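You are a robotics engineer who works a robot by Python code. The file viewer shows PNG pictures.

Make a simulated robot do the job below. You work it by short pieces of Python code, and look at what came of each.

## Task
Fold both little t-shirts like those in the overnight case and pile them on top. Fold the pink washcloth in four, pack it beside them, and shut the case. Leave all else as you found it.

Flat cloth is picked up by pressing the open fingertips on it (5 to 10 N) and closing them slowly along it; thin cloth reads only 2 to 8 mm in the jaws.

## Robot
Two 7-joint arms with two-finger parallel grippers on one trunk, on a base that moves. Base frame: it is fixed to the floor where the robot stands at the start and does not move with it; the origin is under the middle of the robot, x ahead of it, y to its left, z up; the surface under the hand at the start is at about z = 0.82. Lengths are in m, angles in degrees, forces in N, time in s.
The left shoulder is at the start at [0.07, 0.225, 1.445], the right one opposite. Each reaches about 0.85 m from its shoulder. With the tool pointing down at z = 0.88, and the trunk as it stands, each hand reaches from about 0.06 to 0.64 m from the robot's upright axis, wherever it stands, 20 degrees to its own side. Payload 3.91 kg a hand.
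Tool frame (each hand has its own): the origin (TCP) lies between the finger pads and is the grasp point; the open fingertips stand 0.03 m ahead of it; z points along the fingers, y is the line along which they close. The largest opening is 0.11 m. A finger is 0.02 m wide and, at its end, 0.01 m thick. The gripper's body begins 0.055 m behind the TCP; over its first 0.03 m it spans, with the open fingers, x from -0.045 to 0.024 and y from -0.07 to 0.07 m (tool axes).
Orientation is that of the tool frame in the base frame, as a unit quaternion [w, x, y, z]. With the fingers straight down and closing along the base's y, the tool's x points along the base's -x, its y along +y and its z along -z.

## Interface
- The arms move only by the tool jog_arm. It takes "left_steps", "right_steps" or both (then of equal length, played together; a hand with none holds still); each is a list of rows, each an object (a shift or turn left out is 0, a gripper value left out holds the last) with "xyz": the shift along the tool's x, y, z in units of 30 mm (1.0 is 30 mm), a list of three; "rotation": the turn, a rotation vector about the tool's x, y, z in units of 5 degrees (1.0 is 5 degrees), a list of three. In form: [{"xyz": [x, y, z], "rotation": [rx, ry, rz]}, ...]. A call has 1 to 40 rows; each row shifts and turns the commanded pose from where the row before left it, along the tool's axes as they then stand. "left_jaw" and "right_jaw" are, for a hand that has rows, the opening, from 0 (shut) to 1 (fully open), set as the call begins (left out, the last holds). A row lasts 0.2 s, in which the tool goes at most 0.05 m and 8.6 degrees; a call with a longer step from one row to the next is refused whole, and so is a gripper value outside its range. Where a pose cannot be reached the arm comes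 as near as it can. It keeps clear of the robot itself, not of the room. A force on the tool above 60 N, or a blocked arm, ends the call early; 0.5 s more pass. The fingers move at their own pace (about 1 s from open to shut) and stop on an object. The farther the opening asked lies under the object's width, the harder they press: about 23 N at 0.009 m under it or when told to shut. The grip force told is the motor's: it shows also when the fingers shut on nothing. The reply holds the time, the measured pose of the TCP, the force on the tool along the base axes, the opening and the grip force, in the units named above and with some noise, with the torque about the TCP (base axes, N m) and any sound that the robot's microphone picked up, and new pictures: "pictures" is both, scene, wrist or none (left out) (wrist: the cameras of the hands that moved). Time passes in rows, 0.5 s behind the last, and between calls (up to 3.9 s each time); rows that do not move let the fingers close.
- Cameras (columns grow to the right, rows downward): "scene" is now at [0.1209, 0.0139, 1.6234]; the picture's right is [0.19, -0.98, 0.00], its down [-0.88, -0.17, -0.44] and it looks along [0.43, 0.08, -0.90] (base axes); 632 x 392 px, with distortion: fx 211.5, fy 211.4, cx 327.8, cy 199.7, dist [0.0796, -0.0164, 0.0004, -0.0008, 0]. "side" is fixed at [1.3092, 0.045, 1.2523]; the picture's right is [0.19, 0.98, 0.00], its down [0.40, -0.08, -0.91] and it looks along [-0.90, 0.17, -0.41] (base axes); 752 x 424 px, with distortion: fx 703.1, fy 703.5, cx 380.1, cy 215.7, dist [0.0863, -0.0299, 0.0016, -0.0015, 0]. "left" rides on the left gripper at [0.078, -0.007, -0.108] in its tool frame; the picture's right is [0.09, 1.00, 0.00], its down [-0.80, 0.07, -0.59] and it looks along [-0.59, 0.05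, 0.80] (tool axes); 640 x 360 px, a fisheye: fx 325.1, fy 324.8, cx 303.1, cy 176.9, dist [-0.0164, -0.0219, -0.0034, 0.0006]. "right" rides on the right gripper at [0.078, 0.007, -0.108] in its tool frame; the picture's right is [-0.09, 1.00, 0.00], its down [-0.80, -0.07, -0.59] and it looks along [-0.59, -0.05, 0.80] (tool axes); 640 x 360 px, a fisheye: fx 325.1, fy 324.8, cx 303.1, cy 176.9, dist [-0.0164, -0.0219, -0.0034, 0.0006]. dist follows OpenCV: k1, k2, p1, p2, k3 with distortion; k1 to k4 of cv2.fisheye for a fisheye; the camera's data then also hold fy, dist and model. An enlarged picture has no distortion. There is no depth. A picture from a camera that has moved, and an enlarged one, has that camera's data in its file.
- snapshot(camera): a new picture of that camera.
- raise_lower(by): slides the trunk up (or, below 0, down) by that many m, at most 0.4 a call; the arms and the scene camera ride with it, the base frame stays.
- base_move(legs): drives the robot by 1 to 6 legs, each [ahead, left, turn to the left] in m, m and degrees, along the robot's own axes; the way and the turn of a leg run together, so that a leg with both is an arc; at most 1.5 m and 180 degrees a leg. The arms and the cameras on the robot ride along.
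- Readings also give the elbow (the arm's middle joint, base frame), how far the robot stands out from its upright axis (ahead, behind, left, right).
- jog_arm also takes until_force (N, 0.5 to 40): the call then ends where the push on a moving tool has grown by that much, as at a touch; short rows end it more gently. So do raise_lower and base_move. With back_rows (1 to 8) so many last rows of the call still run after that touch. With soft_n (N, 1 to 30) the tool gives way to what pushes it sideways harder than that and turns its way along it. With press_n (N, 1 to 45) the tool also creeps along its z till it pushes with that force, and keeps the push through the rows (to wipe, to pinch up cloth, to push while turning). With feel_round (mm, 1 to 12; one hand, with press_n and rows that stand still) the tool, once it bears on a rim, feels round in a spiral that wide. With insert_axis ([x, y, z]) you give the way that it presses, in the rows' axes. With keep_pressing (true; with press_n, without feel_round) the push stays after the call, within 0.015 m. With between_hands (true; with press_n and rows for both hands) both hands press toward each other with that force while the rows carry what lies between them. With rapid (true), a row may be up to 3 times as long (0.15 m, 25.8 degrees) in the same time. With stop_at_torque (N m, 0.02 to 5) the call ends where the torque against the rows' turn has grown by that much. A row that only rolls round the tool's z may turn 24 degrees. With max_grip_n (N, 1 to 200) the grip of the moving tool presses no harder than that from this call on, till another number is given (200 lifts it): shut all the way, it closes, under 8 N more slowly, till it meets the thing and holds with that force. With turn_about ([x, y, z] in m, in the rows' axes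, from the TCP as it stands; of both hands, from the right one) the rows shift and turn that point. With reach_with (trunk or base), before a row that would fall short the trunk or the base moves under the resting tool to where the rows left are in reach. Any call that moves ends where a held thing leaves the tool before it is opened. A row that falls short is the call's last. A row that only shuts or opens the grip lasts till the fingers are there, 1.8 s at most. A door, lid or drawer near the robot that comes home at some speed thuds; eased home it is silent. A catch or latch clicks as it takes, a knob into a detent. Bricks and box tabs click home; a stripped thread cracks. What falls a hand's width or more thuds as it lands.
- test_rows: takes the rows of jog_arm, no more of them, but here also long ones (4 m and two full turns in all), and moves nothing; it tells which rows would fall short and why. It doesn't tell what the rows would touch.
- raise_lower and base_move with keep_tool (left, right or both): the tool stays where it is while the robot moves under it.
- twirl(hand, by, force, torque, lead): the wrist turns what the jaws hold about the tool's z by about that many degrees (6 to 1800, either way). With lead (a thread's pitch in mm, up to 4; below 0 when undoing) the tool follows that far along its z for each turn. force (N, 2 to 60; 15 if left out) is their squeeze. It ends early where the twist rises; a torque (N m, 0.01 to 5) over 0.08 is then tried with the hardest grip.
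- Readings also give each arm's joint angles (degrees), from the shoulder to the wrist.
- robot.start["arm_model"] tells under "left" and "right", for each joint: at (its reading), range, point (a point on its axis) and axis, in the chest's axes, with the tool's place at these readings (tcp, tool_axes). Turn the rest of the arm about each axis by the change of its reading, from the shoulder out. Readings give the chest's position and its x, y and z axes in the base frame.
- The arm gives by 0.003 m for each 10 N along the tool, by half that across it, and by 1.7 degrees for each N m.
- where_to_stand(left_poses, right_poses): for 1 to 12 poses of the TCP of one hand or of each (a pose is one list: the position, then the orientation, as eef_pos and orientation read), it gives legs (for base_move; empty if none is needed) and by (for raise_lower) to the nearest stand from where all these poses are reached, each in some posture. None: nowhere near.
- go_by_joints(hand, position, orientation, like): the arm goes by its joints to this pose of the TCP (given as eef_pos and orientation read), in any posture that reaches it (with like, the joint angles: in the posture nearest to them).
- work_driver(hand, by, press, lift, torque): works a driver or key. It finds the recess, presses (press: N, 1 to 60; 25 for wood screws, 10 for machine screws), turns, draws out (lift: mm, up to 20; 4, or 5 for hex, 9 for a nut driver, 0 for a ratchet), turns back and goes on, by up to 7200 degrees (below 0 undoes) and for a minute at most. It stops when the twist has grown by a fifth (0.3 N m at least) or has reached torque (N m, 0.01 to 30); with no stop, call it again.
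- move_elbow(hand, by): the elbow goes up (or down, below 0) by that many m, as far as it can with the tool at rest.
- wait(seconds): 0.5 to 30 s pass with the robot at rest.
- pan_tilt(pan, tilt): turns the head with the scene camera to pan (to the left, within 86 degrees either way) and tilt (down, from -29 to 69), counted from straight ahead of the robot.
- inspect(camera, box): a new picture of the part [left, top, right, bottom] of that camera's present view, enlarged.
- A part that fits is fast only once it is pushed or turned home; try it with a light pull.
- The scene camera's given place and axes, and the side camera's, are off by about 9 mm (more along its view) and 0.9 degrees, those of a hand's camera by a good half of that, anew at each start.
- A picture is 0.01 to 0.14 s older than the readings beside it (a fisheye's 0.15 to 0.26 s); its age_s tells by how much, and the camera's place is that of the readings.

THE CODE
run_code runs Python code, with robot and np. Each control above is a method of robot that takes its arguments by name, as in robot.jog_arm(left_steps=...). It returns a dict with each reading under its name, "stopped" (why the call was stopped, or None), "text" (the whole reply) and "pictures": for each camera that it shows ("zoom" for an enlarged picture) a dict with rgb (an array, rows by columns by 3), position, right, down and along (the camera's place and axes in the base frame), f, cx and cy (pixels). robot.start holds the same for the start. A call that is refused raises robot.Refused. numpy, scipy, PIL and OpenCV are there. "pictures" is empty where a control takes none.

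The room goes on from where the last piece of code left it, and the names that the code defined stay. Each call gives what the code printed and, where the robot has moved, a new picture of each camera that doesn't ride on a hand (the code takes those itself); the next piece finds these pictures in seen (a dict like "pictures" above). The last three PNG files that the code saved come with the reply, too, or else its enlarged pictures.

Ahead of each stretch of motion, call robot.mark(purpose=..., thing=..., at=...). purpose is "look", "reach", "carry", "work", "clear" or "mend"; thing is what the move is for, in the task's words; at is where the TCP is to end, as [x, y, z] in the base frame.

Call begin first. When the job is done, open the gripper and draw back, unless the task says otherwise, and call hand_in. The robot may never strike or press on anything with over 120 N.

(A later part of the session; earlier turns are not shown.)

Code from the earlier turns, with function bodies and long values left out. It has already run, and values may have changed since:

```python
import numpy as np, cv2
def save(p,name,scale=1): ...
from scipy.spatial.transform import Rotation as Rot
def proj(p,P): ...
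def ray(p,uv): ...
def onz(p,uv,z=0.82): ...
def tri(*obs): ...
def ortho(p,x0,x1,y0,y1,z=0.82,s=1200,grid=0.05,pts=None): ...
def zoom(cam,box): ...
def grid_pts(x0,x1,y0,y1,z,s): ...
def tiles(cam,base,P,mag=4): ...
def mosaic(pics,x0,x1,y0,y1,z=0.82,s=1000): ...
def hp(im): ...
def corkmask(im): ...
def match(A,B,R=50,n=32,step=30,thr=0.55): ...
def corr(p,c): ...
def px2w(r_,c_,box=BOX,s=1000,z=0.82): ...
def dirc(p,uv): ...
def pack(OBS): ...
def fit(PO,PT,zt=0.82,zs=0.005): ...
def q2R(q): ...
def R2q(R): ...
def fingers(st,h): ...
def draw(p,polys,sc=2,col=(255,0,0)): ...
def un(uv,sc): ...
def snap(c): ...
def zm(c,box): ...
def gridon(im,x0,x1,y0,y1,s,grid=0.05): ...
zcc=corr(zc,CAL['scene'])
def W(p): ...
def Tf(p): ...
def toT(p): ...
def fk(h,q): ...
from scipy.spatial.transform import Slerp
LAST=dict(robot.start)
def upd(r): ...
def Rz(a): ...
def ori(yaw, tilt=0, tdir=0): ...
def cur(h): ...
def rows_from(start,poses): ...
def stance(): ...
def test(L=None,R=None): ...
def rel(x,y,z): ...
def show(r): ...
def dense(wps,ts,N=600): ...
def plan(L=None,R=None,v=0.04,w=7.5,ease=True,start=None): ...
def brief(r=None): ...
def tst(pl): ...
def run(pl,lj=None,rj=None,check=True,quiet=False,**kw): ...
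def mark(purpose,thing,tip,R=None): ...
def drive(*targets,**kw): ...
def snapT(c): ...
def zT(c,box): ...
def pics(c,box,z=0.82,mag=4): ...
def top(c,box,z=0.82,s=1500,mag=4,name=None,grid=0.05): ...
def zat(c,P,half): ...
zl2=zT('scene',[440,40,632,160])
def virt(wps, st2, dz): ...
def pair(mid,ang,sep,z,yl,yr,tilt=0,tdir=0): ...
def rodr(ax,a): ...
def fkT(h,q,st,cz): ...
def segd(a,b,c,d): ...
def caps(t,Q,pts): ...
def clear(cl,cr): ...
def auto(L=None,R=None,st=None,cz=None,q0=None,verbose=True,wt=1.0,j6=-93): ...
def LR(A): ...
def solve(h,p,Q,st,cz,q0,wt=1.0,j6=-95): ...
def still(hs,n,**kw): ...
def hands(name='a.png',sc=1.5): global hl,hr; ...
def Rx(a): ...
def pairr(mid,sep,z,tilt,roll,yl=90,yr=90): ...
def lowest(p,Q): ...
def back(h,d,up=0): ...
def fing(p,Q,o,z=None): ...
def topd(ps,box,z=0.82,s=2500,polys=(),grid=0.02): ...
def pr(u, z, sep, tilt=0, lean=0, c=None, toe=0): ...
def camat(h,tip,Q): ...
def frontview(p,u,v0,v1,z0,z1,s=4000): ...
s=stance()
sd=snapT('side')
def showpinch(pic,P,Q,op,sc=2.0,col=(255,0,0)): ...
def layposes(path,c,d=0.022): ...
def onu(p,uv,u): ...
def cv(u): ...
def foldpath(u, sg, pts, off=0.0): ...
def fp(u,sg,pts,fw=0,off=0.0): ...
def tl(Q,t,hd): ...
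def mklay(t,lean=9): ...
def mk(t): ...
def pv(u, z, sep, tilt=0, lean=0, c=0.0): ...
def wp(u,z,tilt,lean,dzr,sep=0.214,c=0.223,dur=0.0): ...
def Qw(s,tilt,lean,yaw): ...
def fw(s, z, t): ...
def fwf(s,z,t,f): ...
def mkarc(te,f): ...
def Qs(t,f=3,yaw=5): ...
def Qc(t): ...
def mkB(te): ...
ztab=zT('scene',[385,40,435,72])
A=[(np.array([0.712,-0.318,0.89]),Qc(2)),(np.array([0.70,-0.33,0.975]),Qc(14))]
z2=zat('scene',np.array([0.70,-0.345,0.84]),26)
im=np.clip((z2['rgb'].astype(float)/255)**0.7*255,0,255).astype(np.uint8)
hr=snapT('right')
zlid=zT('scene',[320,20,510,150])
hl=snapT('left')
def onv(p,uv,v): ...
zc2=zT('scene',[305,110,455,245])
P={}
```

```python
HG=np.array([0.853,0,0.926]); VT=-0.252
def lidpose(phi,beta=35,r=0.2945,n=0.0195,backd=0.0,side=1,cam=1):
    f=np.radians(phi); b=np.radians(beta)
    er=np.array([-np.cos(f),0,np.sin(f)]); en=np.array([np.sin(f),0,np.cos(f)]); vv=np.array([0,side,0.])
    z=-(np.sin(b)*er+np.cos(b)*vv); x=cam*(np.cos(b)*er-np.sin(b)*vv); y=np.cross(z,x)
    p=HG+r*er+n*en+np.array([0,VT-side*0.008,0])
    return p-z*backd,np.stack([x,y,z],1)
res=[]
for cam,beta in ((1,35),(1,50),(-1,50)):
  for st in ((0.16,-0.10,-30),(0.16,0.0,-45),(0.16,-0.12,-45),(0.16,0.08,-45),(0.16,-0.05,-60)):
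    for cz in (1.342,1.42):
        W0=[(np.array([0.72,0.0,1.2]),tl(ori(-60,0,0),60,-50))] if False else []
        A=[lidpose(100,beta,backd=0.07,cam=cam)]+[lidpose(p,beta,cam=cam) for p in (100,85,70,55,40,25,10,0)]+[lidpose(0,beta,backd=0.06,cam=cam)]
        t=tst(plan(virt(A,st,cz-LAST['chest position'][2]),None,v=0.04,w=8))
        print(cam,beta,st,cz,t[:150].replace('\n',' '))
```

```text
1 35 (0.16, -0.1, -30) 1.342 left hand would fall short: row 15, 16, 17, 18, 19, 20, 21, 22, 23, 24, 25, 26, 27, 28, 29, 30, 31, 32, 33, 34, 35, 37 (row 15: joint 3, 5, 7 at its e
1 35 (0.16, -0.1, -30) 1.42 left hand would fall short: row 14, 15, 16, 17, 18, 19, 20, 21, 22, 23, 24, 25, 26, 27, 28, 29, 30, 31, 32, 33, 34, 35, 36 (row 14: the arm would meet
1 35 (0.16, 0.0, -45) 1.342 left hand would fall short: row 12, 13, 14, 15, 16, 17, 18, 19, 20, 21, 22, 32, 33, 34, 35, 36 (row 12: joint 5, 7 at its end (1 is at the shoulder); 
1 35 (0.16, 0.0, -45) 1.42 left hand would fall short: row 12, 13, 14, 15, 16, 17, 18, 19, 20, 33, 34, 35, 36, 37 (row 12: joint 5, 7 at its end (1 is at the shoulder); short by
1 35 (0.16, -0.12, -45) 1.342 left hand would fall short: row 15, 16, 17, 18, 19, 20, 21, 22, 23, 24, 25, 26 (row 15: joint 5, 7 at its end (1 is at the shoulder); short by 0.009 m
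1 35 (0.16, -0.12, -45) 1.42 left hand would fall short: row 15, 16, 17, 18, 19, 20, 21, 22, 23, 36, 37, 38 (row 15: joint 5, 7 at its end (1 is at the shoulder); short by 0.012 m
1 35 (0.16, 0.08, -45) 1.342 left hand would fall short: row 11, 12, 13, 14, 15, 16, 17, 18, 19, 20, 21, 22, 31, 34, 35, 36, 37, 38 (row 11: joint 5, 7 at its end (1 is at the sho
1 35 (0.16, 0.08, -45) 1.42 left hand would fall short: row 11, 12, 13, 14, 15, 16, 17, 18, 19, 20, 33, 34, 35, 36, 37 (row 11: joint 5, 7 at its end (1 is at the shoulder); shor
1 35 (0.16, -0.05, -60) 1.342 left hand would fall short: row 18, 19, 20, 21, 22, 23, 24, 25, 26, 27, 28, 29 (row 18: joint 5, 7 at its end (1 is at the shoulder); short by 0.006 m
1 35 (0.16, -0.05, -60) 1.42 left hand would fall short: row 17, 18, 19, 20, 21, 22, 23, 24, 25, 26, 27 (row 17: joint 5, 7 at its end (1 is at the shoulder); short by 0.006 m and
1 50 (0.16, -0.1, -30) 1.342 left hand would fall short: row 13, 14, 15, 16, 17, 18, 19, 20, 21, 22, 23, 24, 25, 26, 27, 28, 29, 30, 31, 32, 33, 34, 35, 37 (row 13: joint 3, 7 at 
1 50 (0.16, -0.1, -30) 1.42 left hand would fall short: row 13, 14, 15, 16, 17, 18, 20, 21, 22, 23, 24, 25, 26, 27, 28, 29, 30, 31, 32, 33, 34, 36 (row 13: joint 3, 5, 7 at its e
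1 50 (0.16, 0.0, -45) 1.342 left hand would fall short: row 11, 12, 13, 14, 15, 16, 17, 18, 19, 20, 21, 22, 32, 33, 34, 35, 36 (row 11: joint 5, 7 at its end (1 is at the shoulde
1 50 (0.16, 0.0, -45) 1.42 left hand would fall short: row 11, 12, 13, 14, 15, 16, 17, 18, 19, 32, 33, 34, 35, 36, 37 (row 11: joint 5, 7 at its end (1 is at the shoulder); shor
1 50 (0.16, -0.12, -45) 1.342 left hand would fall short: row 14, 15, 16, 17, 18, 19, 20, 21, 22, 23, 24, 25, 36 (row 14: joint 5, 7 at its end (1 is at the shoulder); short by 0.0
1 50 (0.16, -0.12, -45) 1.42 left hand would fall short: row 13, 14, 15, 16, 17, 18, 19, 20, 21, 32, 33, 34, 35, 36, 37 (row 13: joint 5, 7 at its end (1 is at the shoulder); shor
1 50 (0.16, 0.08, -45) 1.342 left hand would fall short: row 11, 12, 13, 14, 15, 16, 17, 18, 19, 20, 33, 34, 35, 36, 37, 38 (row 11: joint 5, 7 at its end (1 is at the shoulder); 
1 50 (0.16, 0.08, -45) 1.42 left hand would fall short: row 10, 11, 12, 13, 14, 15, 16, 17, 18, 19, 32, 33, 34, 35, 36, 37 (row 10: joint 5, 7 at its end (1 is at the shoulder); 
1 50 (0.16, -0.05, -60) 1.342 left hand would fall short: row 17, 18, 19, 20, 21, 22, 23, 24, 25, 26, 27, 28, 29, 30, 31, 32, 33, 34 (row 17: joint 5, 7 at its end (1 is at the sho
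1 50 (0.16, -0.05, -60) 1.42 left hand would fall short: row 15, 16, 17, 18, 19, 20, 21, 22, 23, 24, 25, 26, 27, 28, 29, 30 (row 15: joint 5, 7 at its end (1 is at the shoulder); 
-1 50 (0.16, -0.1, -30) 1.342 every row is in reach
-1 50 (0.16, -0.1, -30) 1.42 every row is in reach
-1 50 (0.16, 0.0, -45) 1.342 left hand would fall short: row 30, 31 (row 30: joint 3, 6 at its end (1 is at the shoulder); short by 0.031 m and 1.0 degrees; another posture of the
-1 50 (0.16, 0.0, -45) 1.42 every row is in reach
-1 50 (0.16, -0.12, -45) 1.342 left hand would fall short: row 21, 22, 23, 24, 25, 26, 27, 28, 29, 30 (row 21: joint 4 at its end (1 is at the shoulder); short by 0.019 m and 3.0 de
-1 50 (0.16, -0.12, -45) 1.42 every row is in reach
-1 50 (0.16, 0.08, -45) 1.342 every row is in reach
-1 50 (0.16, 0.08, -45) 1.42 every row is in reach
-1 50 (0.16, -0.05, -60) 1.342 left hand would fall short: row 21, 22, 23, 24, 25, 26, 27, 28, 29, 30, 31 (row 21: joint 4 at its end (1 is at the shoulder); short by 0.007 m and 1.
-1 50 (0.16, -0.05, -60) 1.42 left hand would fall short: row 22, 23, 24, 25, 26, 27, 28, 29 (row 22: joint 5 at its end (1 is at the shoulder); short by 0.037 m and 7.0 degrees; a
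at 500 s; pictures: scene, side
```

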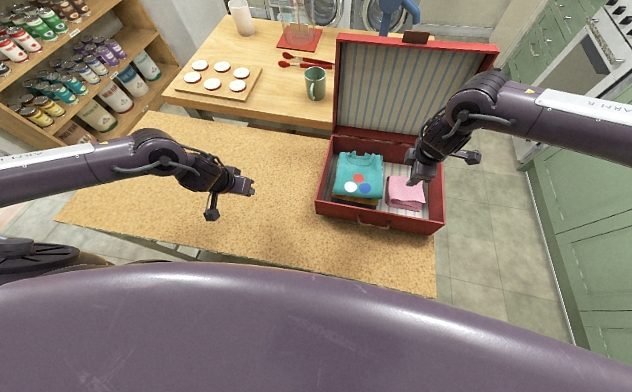

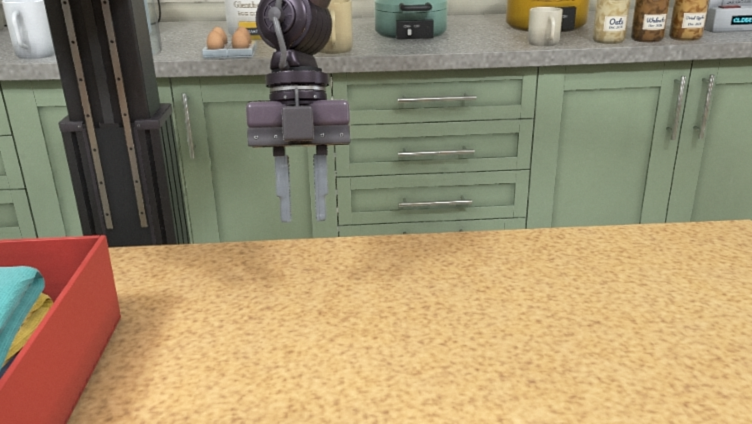

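```python
import inspect as _i
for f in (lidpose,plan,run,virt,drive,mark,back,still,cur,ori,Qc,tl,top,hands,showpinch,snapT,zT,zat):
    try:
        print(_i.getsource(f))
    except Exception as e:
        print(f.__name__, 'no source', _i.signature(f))
print(cur('left'),cur('right'),stance())
s=snapT('scene'); save(s,'sc',2)
sd=snapT('side'); save(sd,'sd',2)
```

```text
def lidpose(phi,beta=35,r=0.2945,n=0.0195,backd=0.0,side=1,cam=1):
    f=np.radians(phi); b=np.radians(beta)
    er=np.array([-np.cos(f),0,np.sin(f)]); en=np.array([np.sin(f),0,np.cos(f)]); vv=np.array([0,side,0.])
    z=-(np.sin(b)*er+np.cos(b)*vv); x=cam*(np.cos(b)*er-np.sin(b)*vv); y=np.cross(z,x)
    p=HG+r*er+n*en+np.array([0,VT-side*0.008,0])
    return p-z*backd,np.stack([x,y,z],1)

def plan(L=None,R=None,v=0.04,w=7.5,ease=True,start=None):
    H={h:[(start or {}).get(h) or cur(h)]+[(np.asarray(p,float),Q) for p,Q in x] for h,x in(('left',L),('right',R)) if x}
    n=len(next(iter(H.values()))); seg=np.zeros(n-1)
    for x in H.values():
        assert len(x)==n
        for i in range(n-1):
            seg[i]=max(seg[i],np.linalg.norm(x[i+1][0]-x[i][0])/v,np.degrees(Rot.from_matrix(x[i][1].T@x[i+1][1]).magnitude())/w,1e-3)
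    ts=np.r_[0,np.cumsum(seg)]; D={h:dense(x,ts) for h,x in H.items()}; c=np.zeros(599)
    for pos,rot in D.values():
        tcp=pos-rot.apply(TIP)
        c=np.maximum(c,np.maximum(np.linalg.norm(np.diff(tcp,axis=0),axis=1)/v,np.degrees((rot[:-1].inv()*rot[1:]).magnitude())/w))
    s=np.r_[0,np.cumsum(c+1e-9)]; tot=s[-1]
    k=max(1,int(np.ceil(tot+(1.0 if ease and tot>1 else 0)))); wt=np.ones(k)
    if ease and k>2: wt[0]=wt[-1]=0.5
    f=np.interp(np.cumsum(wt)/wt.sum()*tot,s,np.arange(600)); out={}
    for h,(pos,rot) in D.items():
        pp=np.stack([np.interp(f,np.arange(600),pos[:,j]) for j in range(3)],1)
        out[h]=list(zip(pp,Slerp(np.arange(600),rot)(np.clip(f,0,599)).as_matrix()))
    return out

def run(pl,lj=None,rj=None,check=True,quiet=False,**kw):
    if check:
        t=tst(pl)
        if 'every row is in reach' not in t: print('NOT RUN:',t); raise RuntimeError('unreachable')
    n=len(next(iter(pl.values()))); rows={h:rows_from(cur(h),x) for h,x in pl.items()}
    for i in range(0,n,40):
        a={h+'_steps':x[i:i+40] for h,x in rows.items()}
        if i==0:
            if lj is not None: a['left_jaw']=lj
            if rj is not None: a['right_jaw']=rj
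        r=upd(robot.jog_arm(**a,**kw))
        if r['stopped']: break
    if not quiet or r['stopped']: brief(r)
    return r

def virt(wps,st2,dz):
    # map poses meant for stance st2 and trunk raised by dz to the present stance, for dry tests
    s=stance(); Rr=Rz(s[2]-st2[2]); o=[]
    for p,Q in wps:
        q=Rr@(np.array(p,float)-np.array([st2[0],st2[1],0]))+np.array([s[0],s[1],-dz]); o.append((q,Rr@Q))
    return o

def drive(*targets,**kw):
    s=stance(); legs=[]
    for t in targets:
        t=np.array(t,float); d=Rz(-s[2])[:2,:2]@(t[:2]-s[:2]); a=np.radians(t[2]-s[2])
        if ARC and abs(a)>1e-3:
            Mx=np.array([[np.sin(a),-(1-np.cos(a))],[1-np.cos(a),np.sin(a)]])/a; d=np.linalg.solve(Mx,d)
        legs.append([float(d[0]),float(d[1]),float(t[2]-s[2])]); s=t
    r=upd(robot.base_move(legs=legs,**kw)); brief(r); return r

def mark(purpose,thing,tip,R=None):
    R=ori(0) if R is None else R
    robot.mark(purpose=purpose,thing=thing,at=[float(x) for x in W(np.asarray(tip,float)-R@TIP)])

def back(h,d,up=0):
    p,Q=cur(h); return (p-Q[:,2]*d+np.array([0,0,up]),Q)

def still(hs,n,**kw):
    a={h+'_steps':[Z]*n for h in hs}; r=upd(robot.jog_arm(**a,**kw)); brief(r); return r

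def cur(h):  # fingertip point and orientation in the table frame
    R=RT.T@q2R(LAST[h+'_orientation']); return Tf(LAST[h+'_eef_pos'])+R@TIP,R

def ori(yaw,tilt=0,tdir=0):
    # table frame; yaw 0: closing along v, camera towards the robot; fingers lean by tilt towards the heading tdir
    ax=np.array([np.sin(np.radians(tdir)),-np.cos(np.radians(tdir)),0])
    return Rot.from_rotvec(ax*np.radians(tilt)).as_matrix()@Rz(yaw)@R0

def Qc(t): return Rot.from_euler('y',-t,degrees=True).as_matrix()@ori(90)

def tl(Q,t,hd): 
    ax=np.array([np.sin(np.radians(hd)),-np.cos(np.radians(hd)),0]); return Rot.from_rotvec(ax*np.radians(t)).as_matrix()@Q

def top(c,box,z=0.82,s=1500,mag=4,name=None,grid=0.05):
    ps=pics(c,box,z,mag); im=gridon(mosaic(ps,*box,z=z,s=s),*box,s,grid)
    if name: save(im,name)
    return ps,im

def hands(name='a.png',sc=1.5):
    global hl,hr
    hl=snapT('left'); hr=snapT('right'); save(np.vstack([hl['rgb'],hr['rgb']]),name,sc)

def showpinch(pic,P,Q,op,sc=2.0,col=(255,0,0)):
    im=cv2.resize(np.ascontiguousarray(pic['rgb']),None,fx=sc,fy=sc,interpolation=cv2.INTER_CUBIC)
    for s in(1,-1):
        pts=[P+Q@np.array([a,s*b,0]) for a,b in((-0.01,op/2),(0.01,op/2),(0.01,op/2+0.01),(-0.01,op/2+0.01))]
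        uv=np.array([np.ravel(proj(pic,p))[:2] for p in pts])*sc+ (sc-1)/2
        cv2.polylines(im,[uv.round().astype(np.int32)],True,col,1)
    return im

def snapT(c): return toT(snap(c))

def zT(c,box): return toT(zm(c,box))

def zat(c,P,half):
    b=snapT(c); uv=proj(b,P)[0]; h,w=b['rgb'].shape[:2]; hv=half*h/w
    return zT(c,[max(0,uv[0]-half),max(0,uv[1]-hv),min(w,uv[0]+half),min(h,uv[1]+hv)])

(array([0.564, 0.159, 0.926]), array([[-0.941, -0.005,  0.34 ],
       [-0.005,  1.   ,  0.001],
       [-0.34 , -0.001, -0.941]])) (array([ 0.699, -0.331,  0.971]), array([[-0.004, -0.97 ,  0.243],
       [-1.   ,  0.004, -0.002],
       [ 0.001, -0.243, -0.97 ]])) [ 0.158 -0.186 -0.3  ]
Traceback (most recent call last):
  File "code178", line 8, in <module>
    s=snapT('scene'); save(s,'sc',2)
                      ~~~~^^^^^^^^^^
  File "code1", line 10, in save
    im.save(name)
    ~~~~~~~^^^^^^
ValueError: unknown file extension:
at 500 s; pictures: none, as the robot has not moved
```

```python
s=snapT('scene'); save(s,'sc.png',2)
sd=snapT('side'); save(sd,'sd.png',2)
hands('h.png',1.5)
```

```text
at 500 s; pictures: sc.png, sd.png, h.png
```

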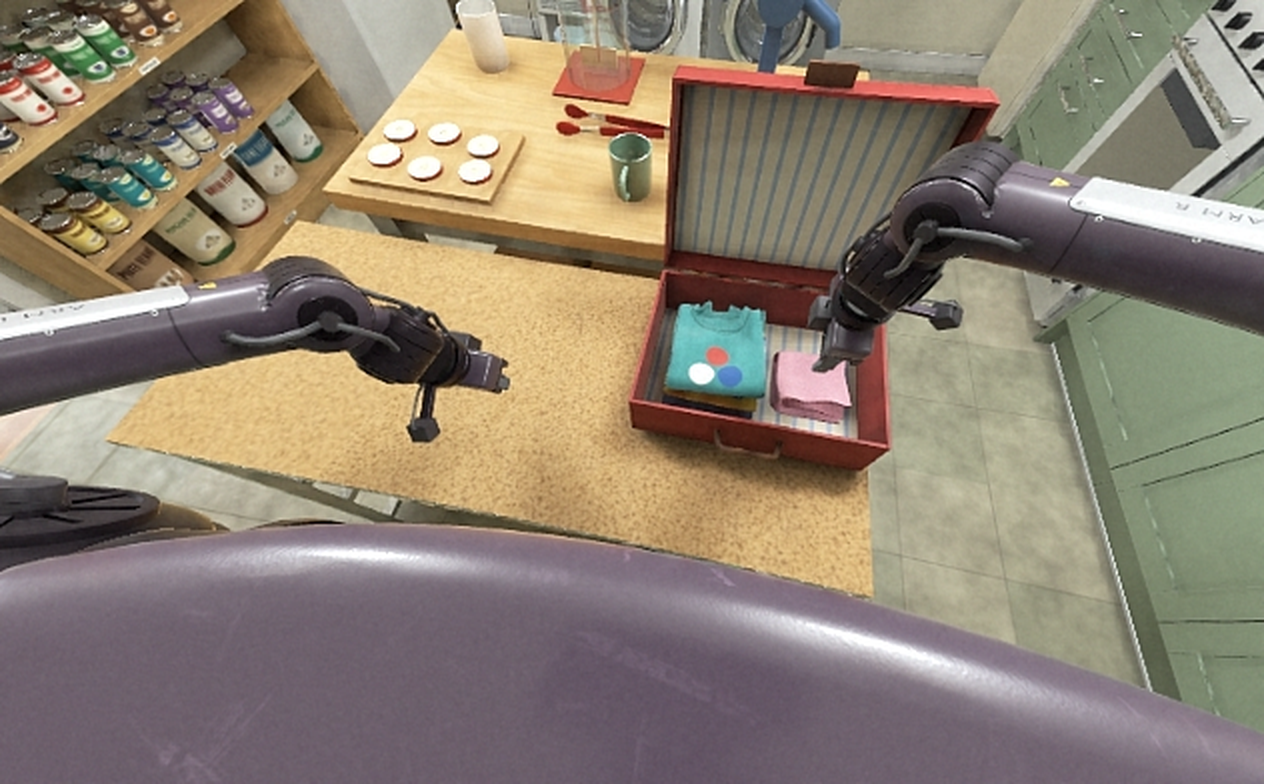

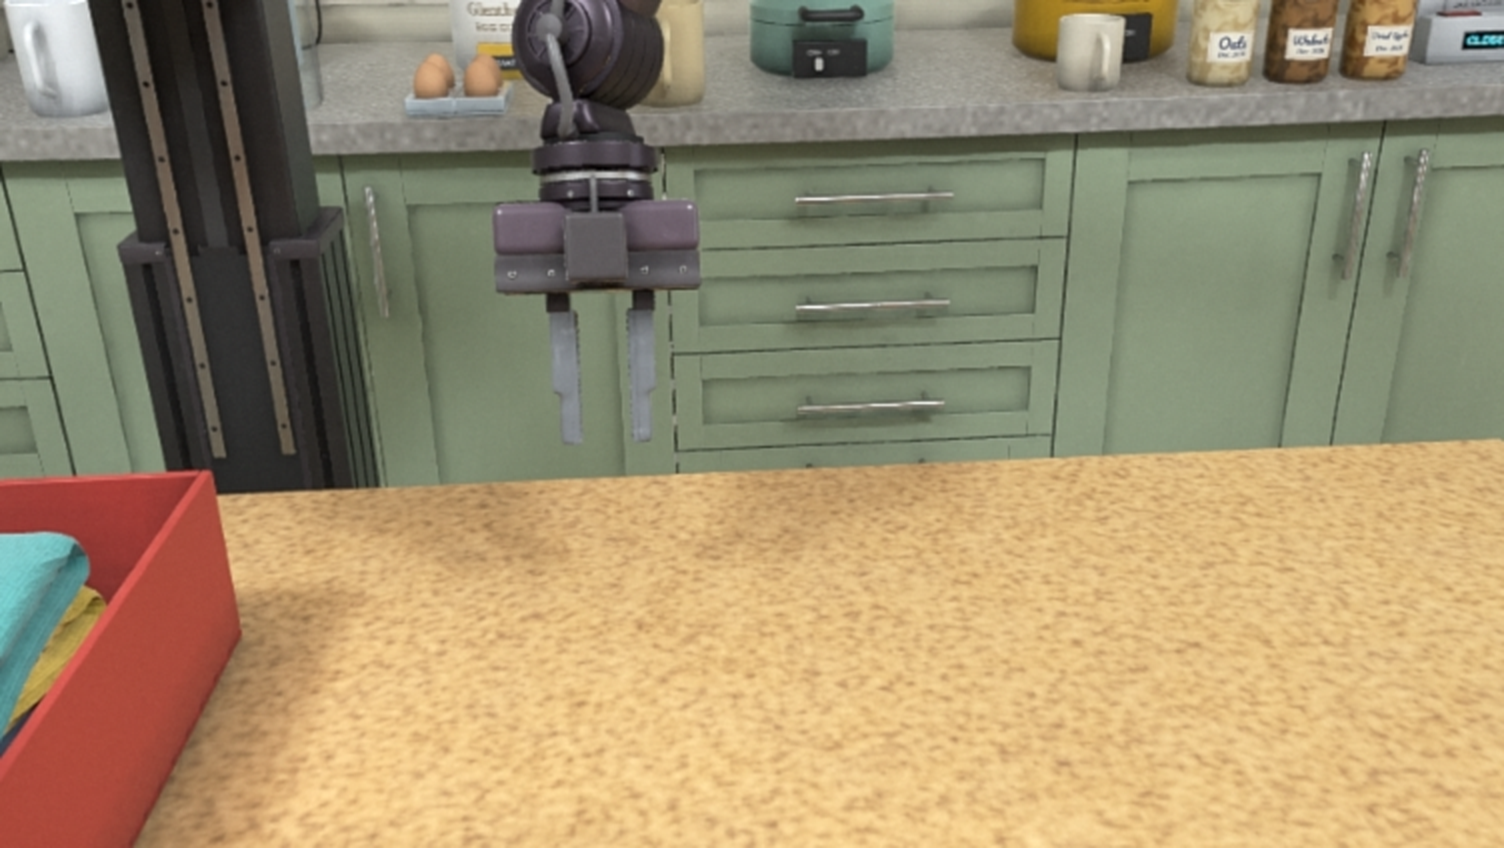

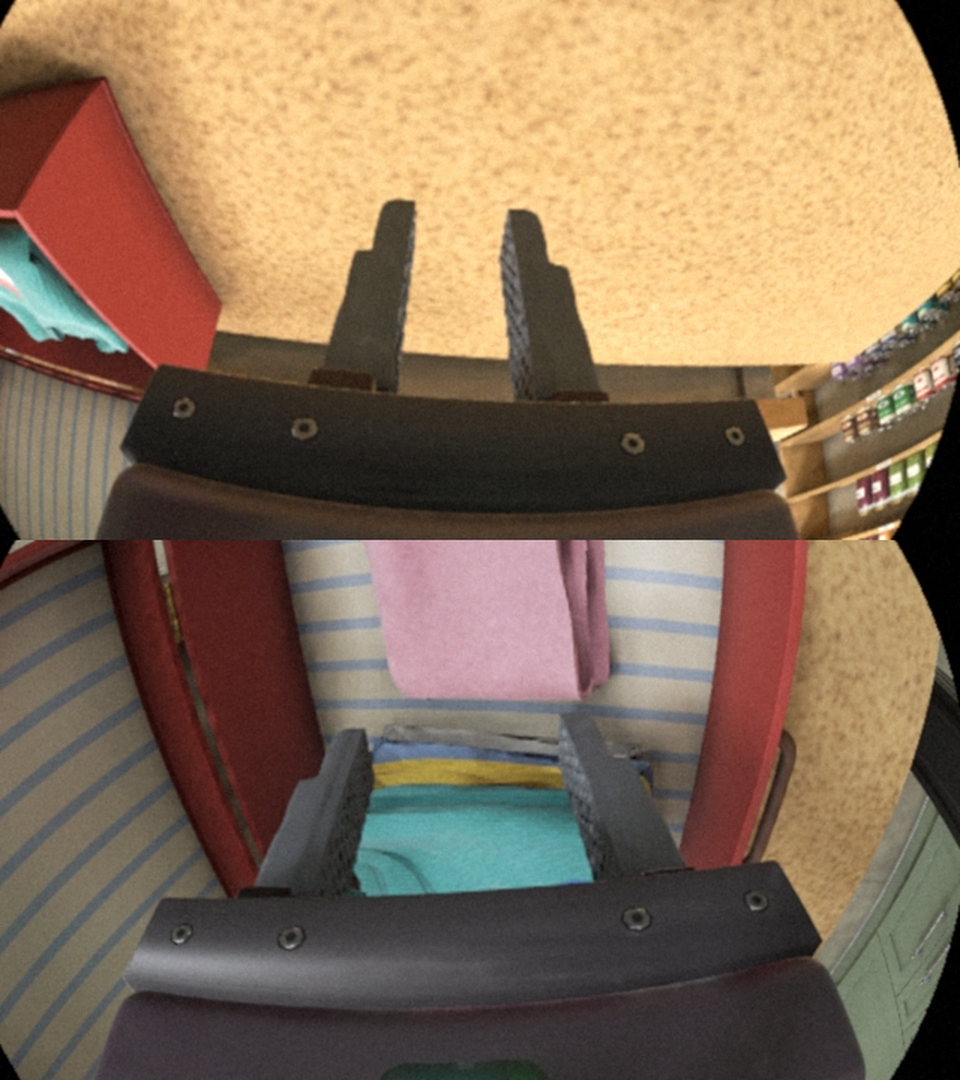

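```python
def arc(beta,phis,**k): return [lidpose(p,beta,cam=-1,**k) for p in phis]
QL=lidpose(100,50,cam=-1)[1]
for st in [(0.16,-0.10,-30),(0.16,-0.08,-33),(0.16,-0.06,-36),(0.15,-0.10,-28),(0.165,-0.12,-30),(0.16,-0.14,-30),(0.16,-0.186,-30)]:
  for beta in (50,):
    wps=[(np.array([0.82,-0.04,1.27]),QL),lidpose(100,beta,backd=0.07,cam=-1)]+arc(beta,(100,85,70,55,40,25,10,0))+[lidpose(0,beta,backd=0.06,cam=-1)]
    t=tst(plan(L=virt(wps,st,0)))
    print(st,beta,t[:260].replace('\n',' | '))
pr,Qr=cur('right')
Lw=virt([(np.array([0.82,-0.04,1.27]),QL)],(0.16,-0.10,-30),0)[0]; print(Lw)
pl_,Ql_=cur('left')
mid=Slerp([0,1],Rot.from_matrix([Ql_,Lw[1]]))(0.35).as_matrix()
pl=plan(L=[(pl_+(Lw[0]-pl_)*0.35,mid),Lw],R=[(pr+[-0.03,-0.01,0.06],Qr),((0.52,-0.43,1.05),Qr)])
print(tst(pl),len(pl['left']))
```

```text
(0.16, -0.1, -30) 50 every row is in reach
(0.16, -0.08, -33) 50 left hand would fall short: row 17, 18, 27, 28, 29, 30, 31, 32, 33, 34, 35 (row 17: joint 2 at its end (1 is at the shoulder); short by 0.031 m and 0.0 degrees; another posture of the arm reaches the last pose; with reach_with the robot looks for a place from 
(0.16, -0.06, -36) 50 left hand would fall short: row 17, 18, 29, 30, 31, 32, 33, 34, 35 (row 17: joint 2 at its end (1 is at the shoulder); short by 0.009 m and 0.0 degrees; another posture of the arm reaches the last pose; with reach_with the robot looks for a place from which th
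(0.15, -0.1, -28) 50 every row is in reach
(0.165, -0.12, -30) 50 left hand would fall short: row 17, 18, 27, 28, 29, 30, 31, 32, 33, 34, 35 (row 17: joint 2 at its end (1 is at the shoulder); short by 0.024 m and 0.0 degrees; another posture of the arm reaches the last pose; with reach_with the robot looks for a place from 
(0.16, -0.14, -30) 50 left hand would fall short: row 17, 18, 27, 28, 29, 30, 31, 32, 33, 34, 35 (row 17: joint 2 at its end (1 is at the shoulder); short by 0.009 m and 0.0 degrees; another posture of the arm reaches the last pose; with reach_with the robot looks for a place from 
(0.16, -0.186, -30) 50 left hand would fall short: row 27, 28, 29, 30, 31, 32, 33, 34, 35 (row 27: joint 4 at its end (1 is at the shoulder); short by 0.036 m and 6.0 degrees; another posture of the arm reaches the last pose; with reach_with the robot looks for a place from which th
(array([0.702, 0.193, 1.27 ]), array([[-0.476,  0.855,  0.203],
       [ 0.61 ,  0.488, -0.624],
       [-0.633, -0.174, -0.754]]))
every row is in reach 11
at 500 s; pictures: scene, side
```

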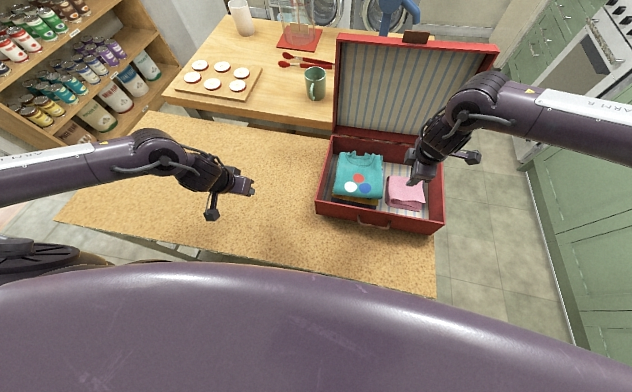

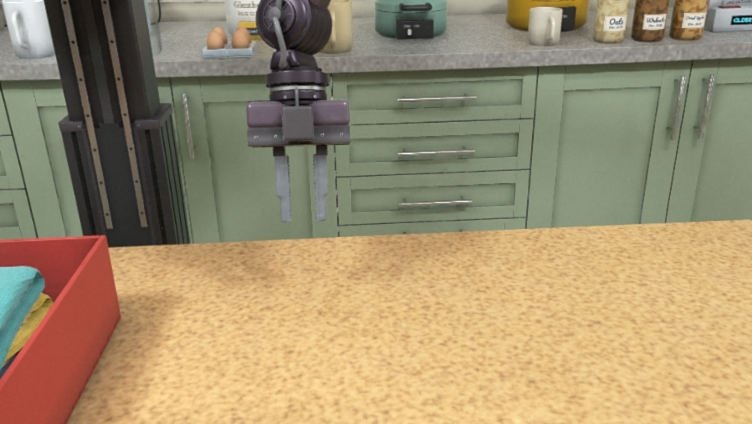

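```python
import re,time
def short(t):
    if 'every row is in reach' in t: return 'OK'
    m=re.search(r'row ([\d, ]+) \(row \d+: ([^;]*);\s*short by ([\d.]+) m and ([\d.]+)',t)
    if not m: return t[:120]
    rows=[x for x in m.group(1).replace(' ','').split(',') if x]
    return f"r{rows[0]}x{len(rows)} {m.group(2)[:18]} {m.group(3)}/{m.group(4)}"
def trial(st,dz,beta=50):
    Q=lidpose(100,beta,cam=-1)[1]
    wps=[(np.array([0.82,-0.04,1.27]),Q),lidpose(100,beta,backd=0.07,cam=-1)]+arc(beta,(100,85,70,55,40,25,10,0))+[lidpose(0,beta,backd=0.06,cam=-1)]
    return short(tst(plan(L=virt(wps,st,dz))))
t0=time.time()
for dz in (0.06,0.12):
  for st in [(0.16,-0.10,-30),(0.16,-0.04,-30),(0.16,0.02,-30),(0.16,-0.10,-40),(0.16,-0.04,-40),(0.16,0.02,-40),(0.16,0.08,-40),(0.16,-0.04,-50),(0.16,0.04,-50)]:
    print(dz,st,trial(st,dz))
print(time.time()-t0)
```

```text
0.06 (0.16, -0.1, -30) OK
0.06 (0.16, -0.04, -30) OK
0.06 (0.16, 0.02, -30) r16x3 the arm is stretch 0.033/0.0
0.06 (0.16, -0.1, -40) r26x8 joint 1, 2 at its  0.014/3.0
0.06 (0.16, -0.04, -40) OK
0.06 (0.16, 0.02, -40) OK
0.06 (0.16, 0.08, -40) r15x2 the arm is stretch 0.005/0.0
0.06 (0.16, -0.04, -50) r26x8 joint 1, 2 at its  0.012/2.0
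0.06 (0.16, 0.04, -50) r33x1 joint 3, 6 at its  0.011/1.0
0.12 (0.16, -0.1, -30) OK
0.12 (0.16, -0.04, -30) r16x1 the arm is stretch 0.01/0.0
0.12 (0.16, 0.02, -30) r15x3 the arm is stretch 0.033/0.0
0.12 (0.16, -0.1, -40) OK
0.12 (0.16, -0.04, -40) OK
0.12 (0.16, 0.02, -40) r27x1 joint 3, 5 at its  0.03/6.0
0.12 (0.16, 0.08, -40) r14x3 the arm is stretch 0.007/0.0
0.12 (0.16, -0.04, -50) OK
0.12 (0.16, 0.04, -50) OK
7.361494541168213
at 500 s; pictures: scene, side
```

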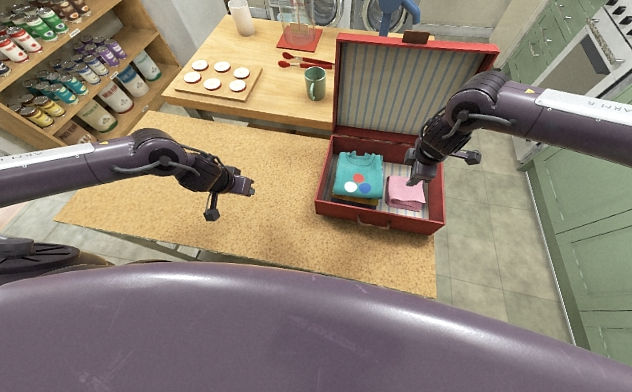

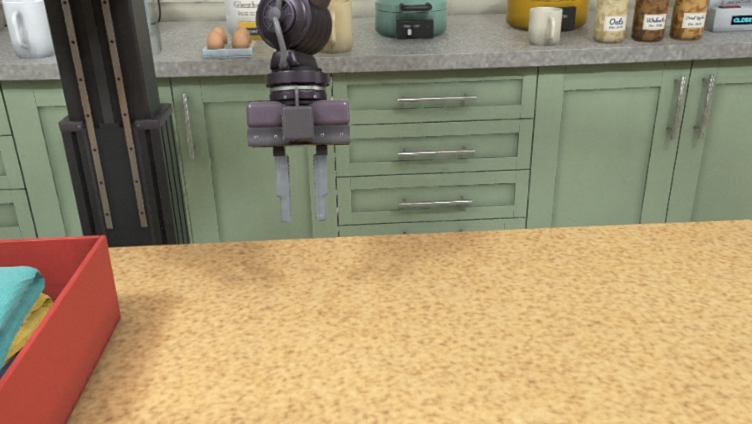

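```python
for dz in (0.10,0.13,0.16):
  for st in [(0.16,-0.08,-35),(0.15,-0.08,-35),(0.17,-0.08,-35),(0.16,-0.10,-35),(0.16,-0.06,-35),(0.16,-0.08,-33),(0.16,-0.08,-37),(0.16,-0.12,-32),(0.16,-0.14,-30),(0.16,-0.186,-25)]:
    print(dz,st,trial(st,dz))
```

```text
0.1 (0.16, -0.08, -35) OK
0.1 (0.15, -0.08, -35) OK
0.1 (0.17, -0.08, -35) OK
0.1 (0.16, -0.1, -35) OK
0.1 (0.16, -0.06, -35) OK
0.1 (0.16, -0.08, -33) OK
0.1 (0.16, -0.08, -37) OK
0.1 (0.16, -0.12, -32) OK
0.1 (0.16, -0.14, -30) OK
0.1 (0.16, -0.186, -25) OK
0.13 (0.16, -0.08, -35) OK
0.13 (0.15, -0.08, -35) OK
0.13 (0.17, -0.08, -35) OK
0.13 (0.16, -0.1, -35) OK
0.13 (0.16, -0.06, -35) OK
0.13 (0.16, -0.08, -33) OK
0.13 (0.16, -0.08, -37) OK
0.13 (0.16, -0.12, -32) OK
0.13 (0.16, -0.14, -30) OK
0.13 (0.16, -0.186, -25) OK
0.16 (0.16, -0.08, -35) OK
0.16 (0.15, -0.08, -35) OK
0.16 (0.17, -0.08, -35) OK
0.16 (0.16, -0.1, -35) OK
0.16 (0.16, -0.06, -35) OK
0.16 (0.16, -0.08, -33) OK
0.16 (0.16, -0.08, -37) OK
0.16 (0.16, -0.12, -32) OK
0.16 (0.16, -0.14, -30) OK
0.16 (0.16, -0.186, -25) OK
at 500 s; pictures: scene, side
```

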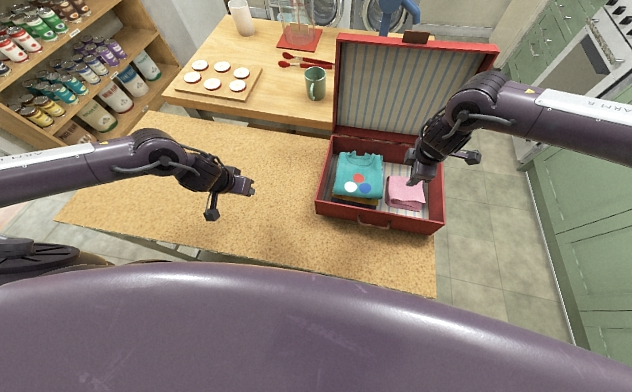

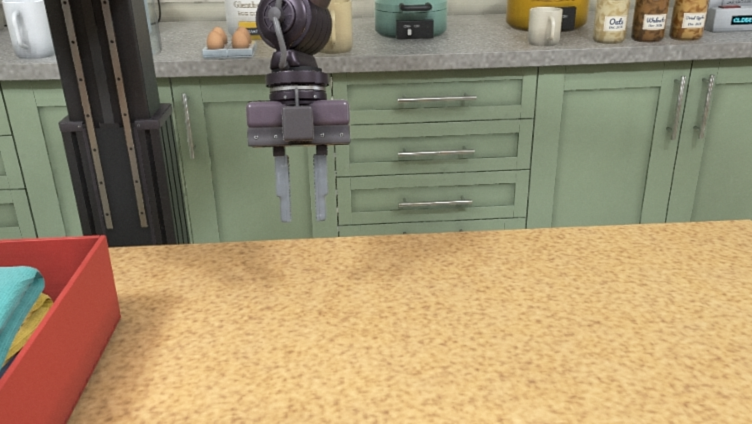

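```python
p,Q=cur('right'); mark('clear','overnight case',p+[0,0,0.12],Q)
r=upd(robot.raise_lower(by=0.12)); brief(r)
print([l for l in r['text'].split('\n') if 'stands out' in l])
s=snapT('scene'); save(s,'sc.png',2)
```

```text
> right hand out of reach, approached as far as the arm can: row 1
left tip [0.564 0.159 1.027] F [-1.1  0.5  0.8] open 0.0274 grip 0.1 q [ 27  86 -55 122 -48 -28 114] elb [0.258 0.339 1.414]
right tip [ 0.7   -0.33   1.071] F [-1.4  2.  -0.1] open 0.06 grip 0.0 q [  87   36 -102   95  -69  -15   58] elb [ 0.482 -0.571  1.429]
stance [ 0.158 -0.186 -0.3  ] chest z 1.4445 t 502.0
['stands out: [0.58, 0.26, 0.59, 0.46]']
at 502 s; pictures: scene, side, sc.png
```

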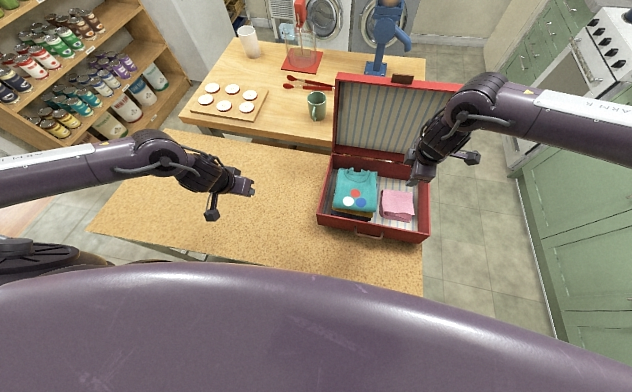

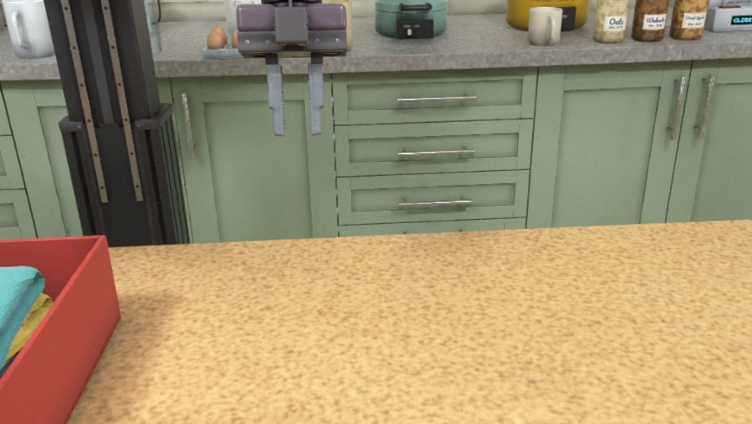

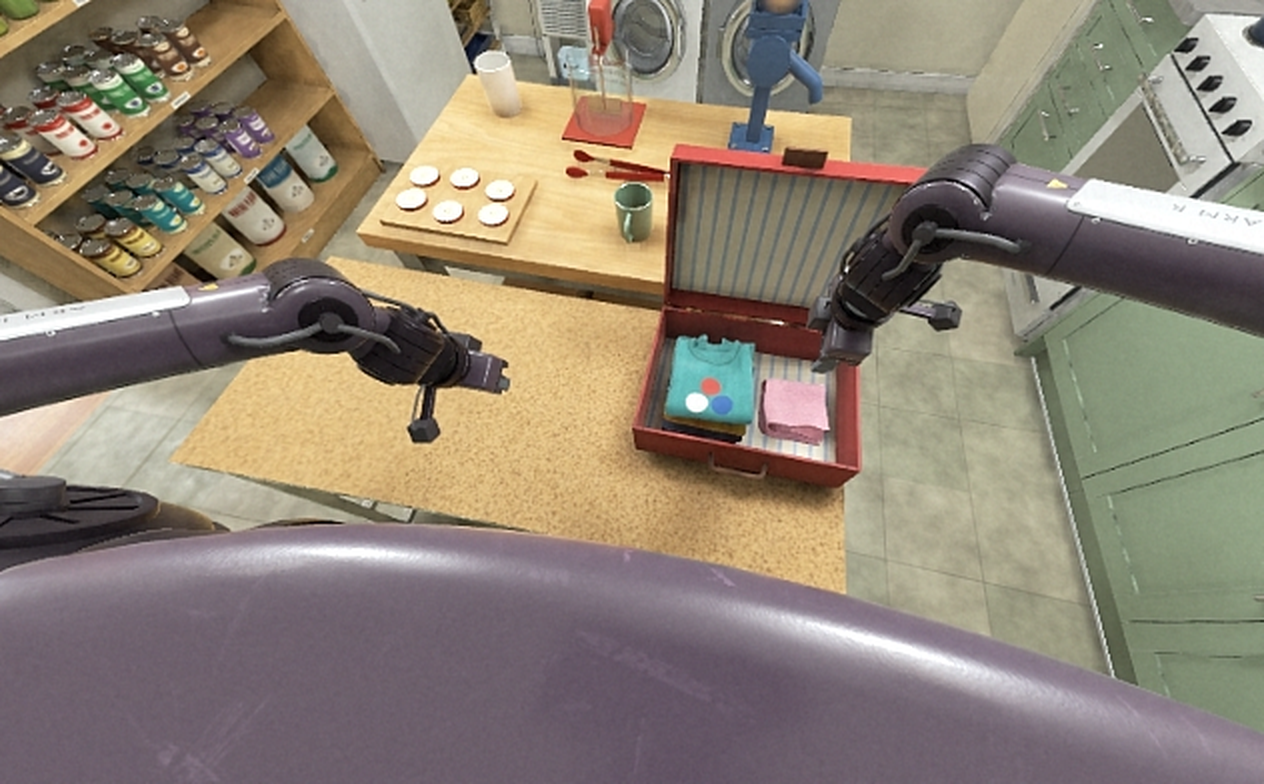

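```python
print(onz(s,(1040/2,352/2),0),onz(s,(1112/2,670/2),0))
z1=zT('scene',[305,140,445,250]); save(z1,'z1.png',1.5)
z2=zT('scene',[330,60,470,110]); save(z2,'z2.png',1.5)
for st in [(0.16,-0.12,-32),(0.16,-0.13,-31),(0.155,-0.11,-33),(0.165,-0.13,-33),(0.15,-0.12,-30)]:
    print(st,trial(st,0))
```

```text
[ 1.649 -1.553  0.   ] [ 0.469 -1.525  0.   ]
(0.16, -0.12, -32) OK
(0.16, -0.13, -31) OK
(0.155, -0.11, -33) OK
(0.165, -0.13, -33) OK
(0.15, -0.12, -30) OK
at 502 s; pictures: scene, side, z1.png, z2.png
```

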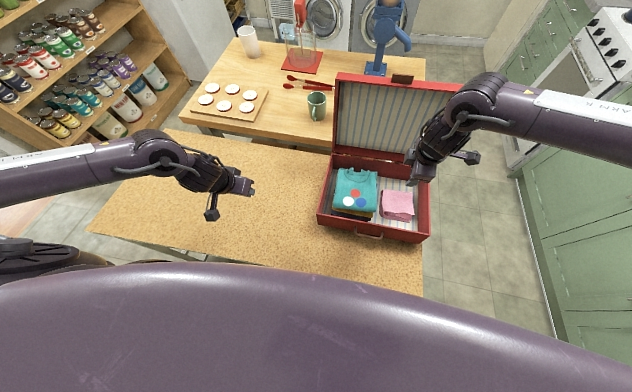

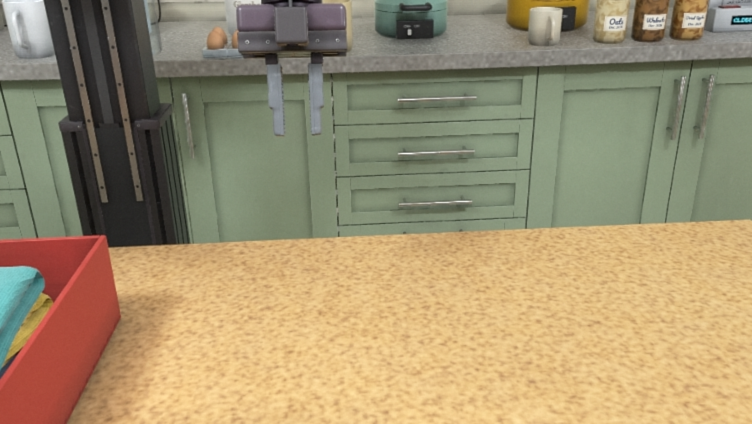

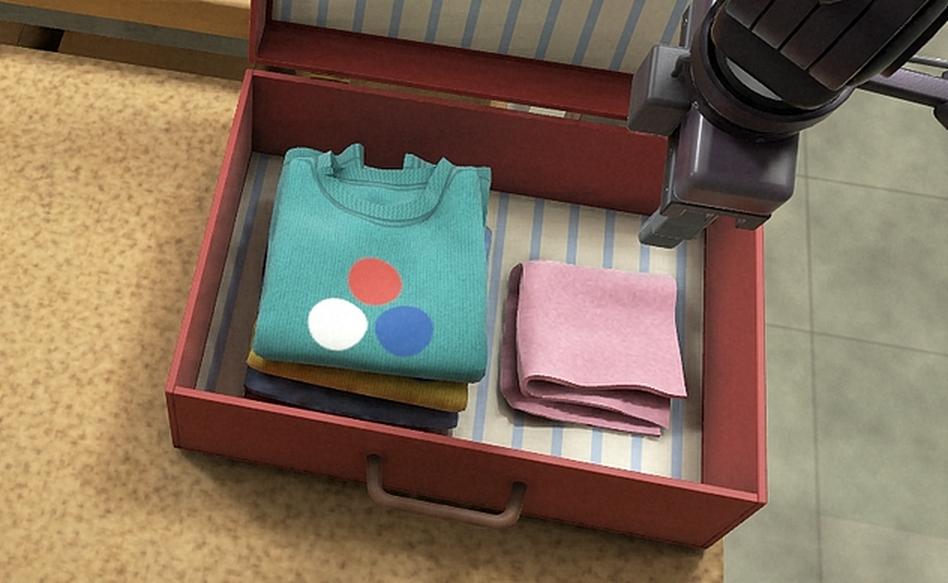

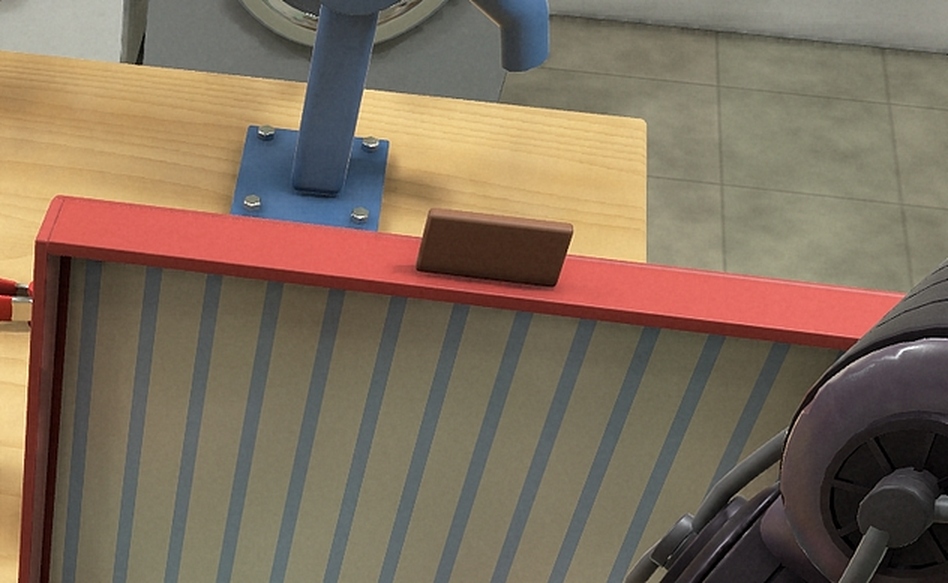

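```python
pg=lidpose(100,50,backd=0.07,cam=-1)
mark('reach','lid of the overnight case',*pg)
r=drive((0.16,-0.12,-32))
s=snapT('scene'); save(s,'sc.png',2)
pl_,Ql_=cur('left')
wps=[(np.array([0.80,-0.07,1.26]),Slerp([0,1],Rot.from_matrix([Ql_,QL]))(0.8).as_matrix()),pg]
print(short(tst(plan(L=wps+arc(50,(100,85,70,55,40,25,10,0))+[lidpose(0,50,backd=0.06,cam=-1)]))))
```

```text
left tip [ 0.685 -0.039  1.028] F [-1.5  1.   0.9] open 0.0274 grip 0.1 q [ 27  86 -55 122 -48 -28 114] elb [0.519 0.275 1.415]
right tip [ 0.543 -0.526  1.072] F [-1.1  1.6  0.1] open 0.06 grip 0.0 q [  87   36 -102   95  -69  -16   58] elb [ 0.231 -0.616  1.429]
stance [  0.16   -0.117 -31.8  ] chest z 1.4445 t 504.1
OK
at 504 s; pictures: scene, side, sc.png
```

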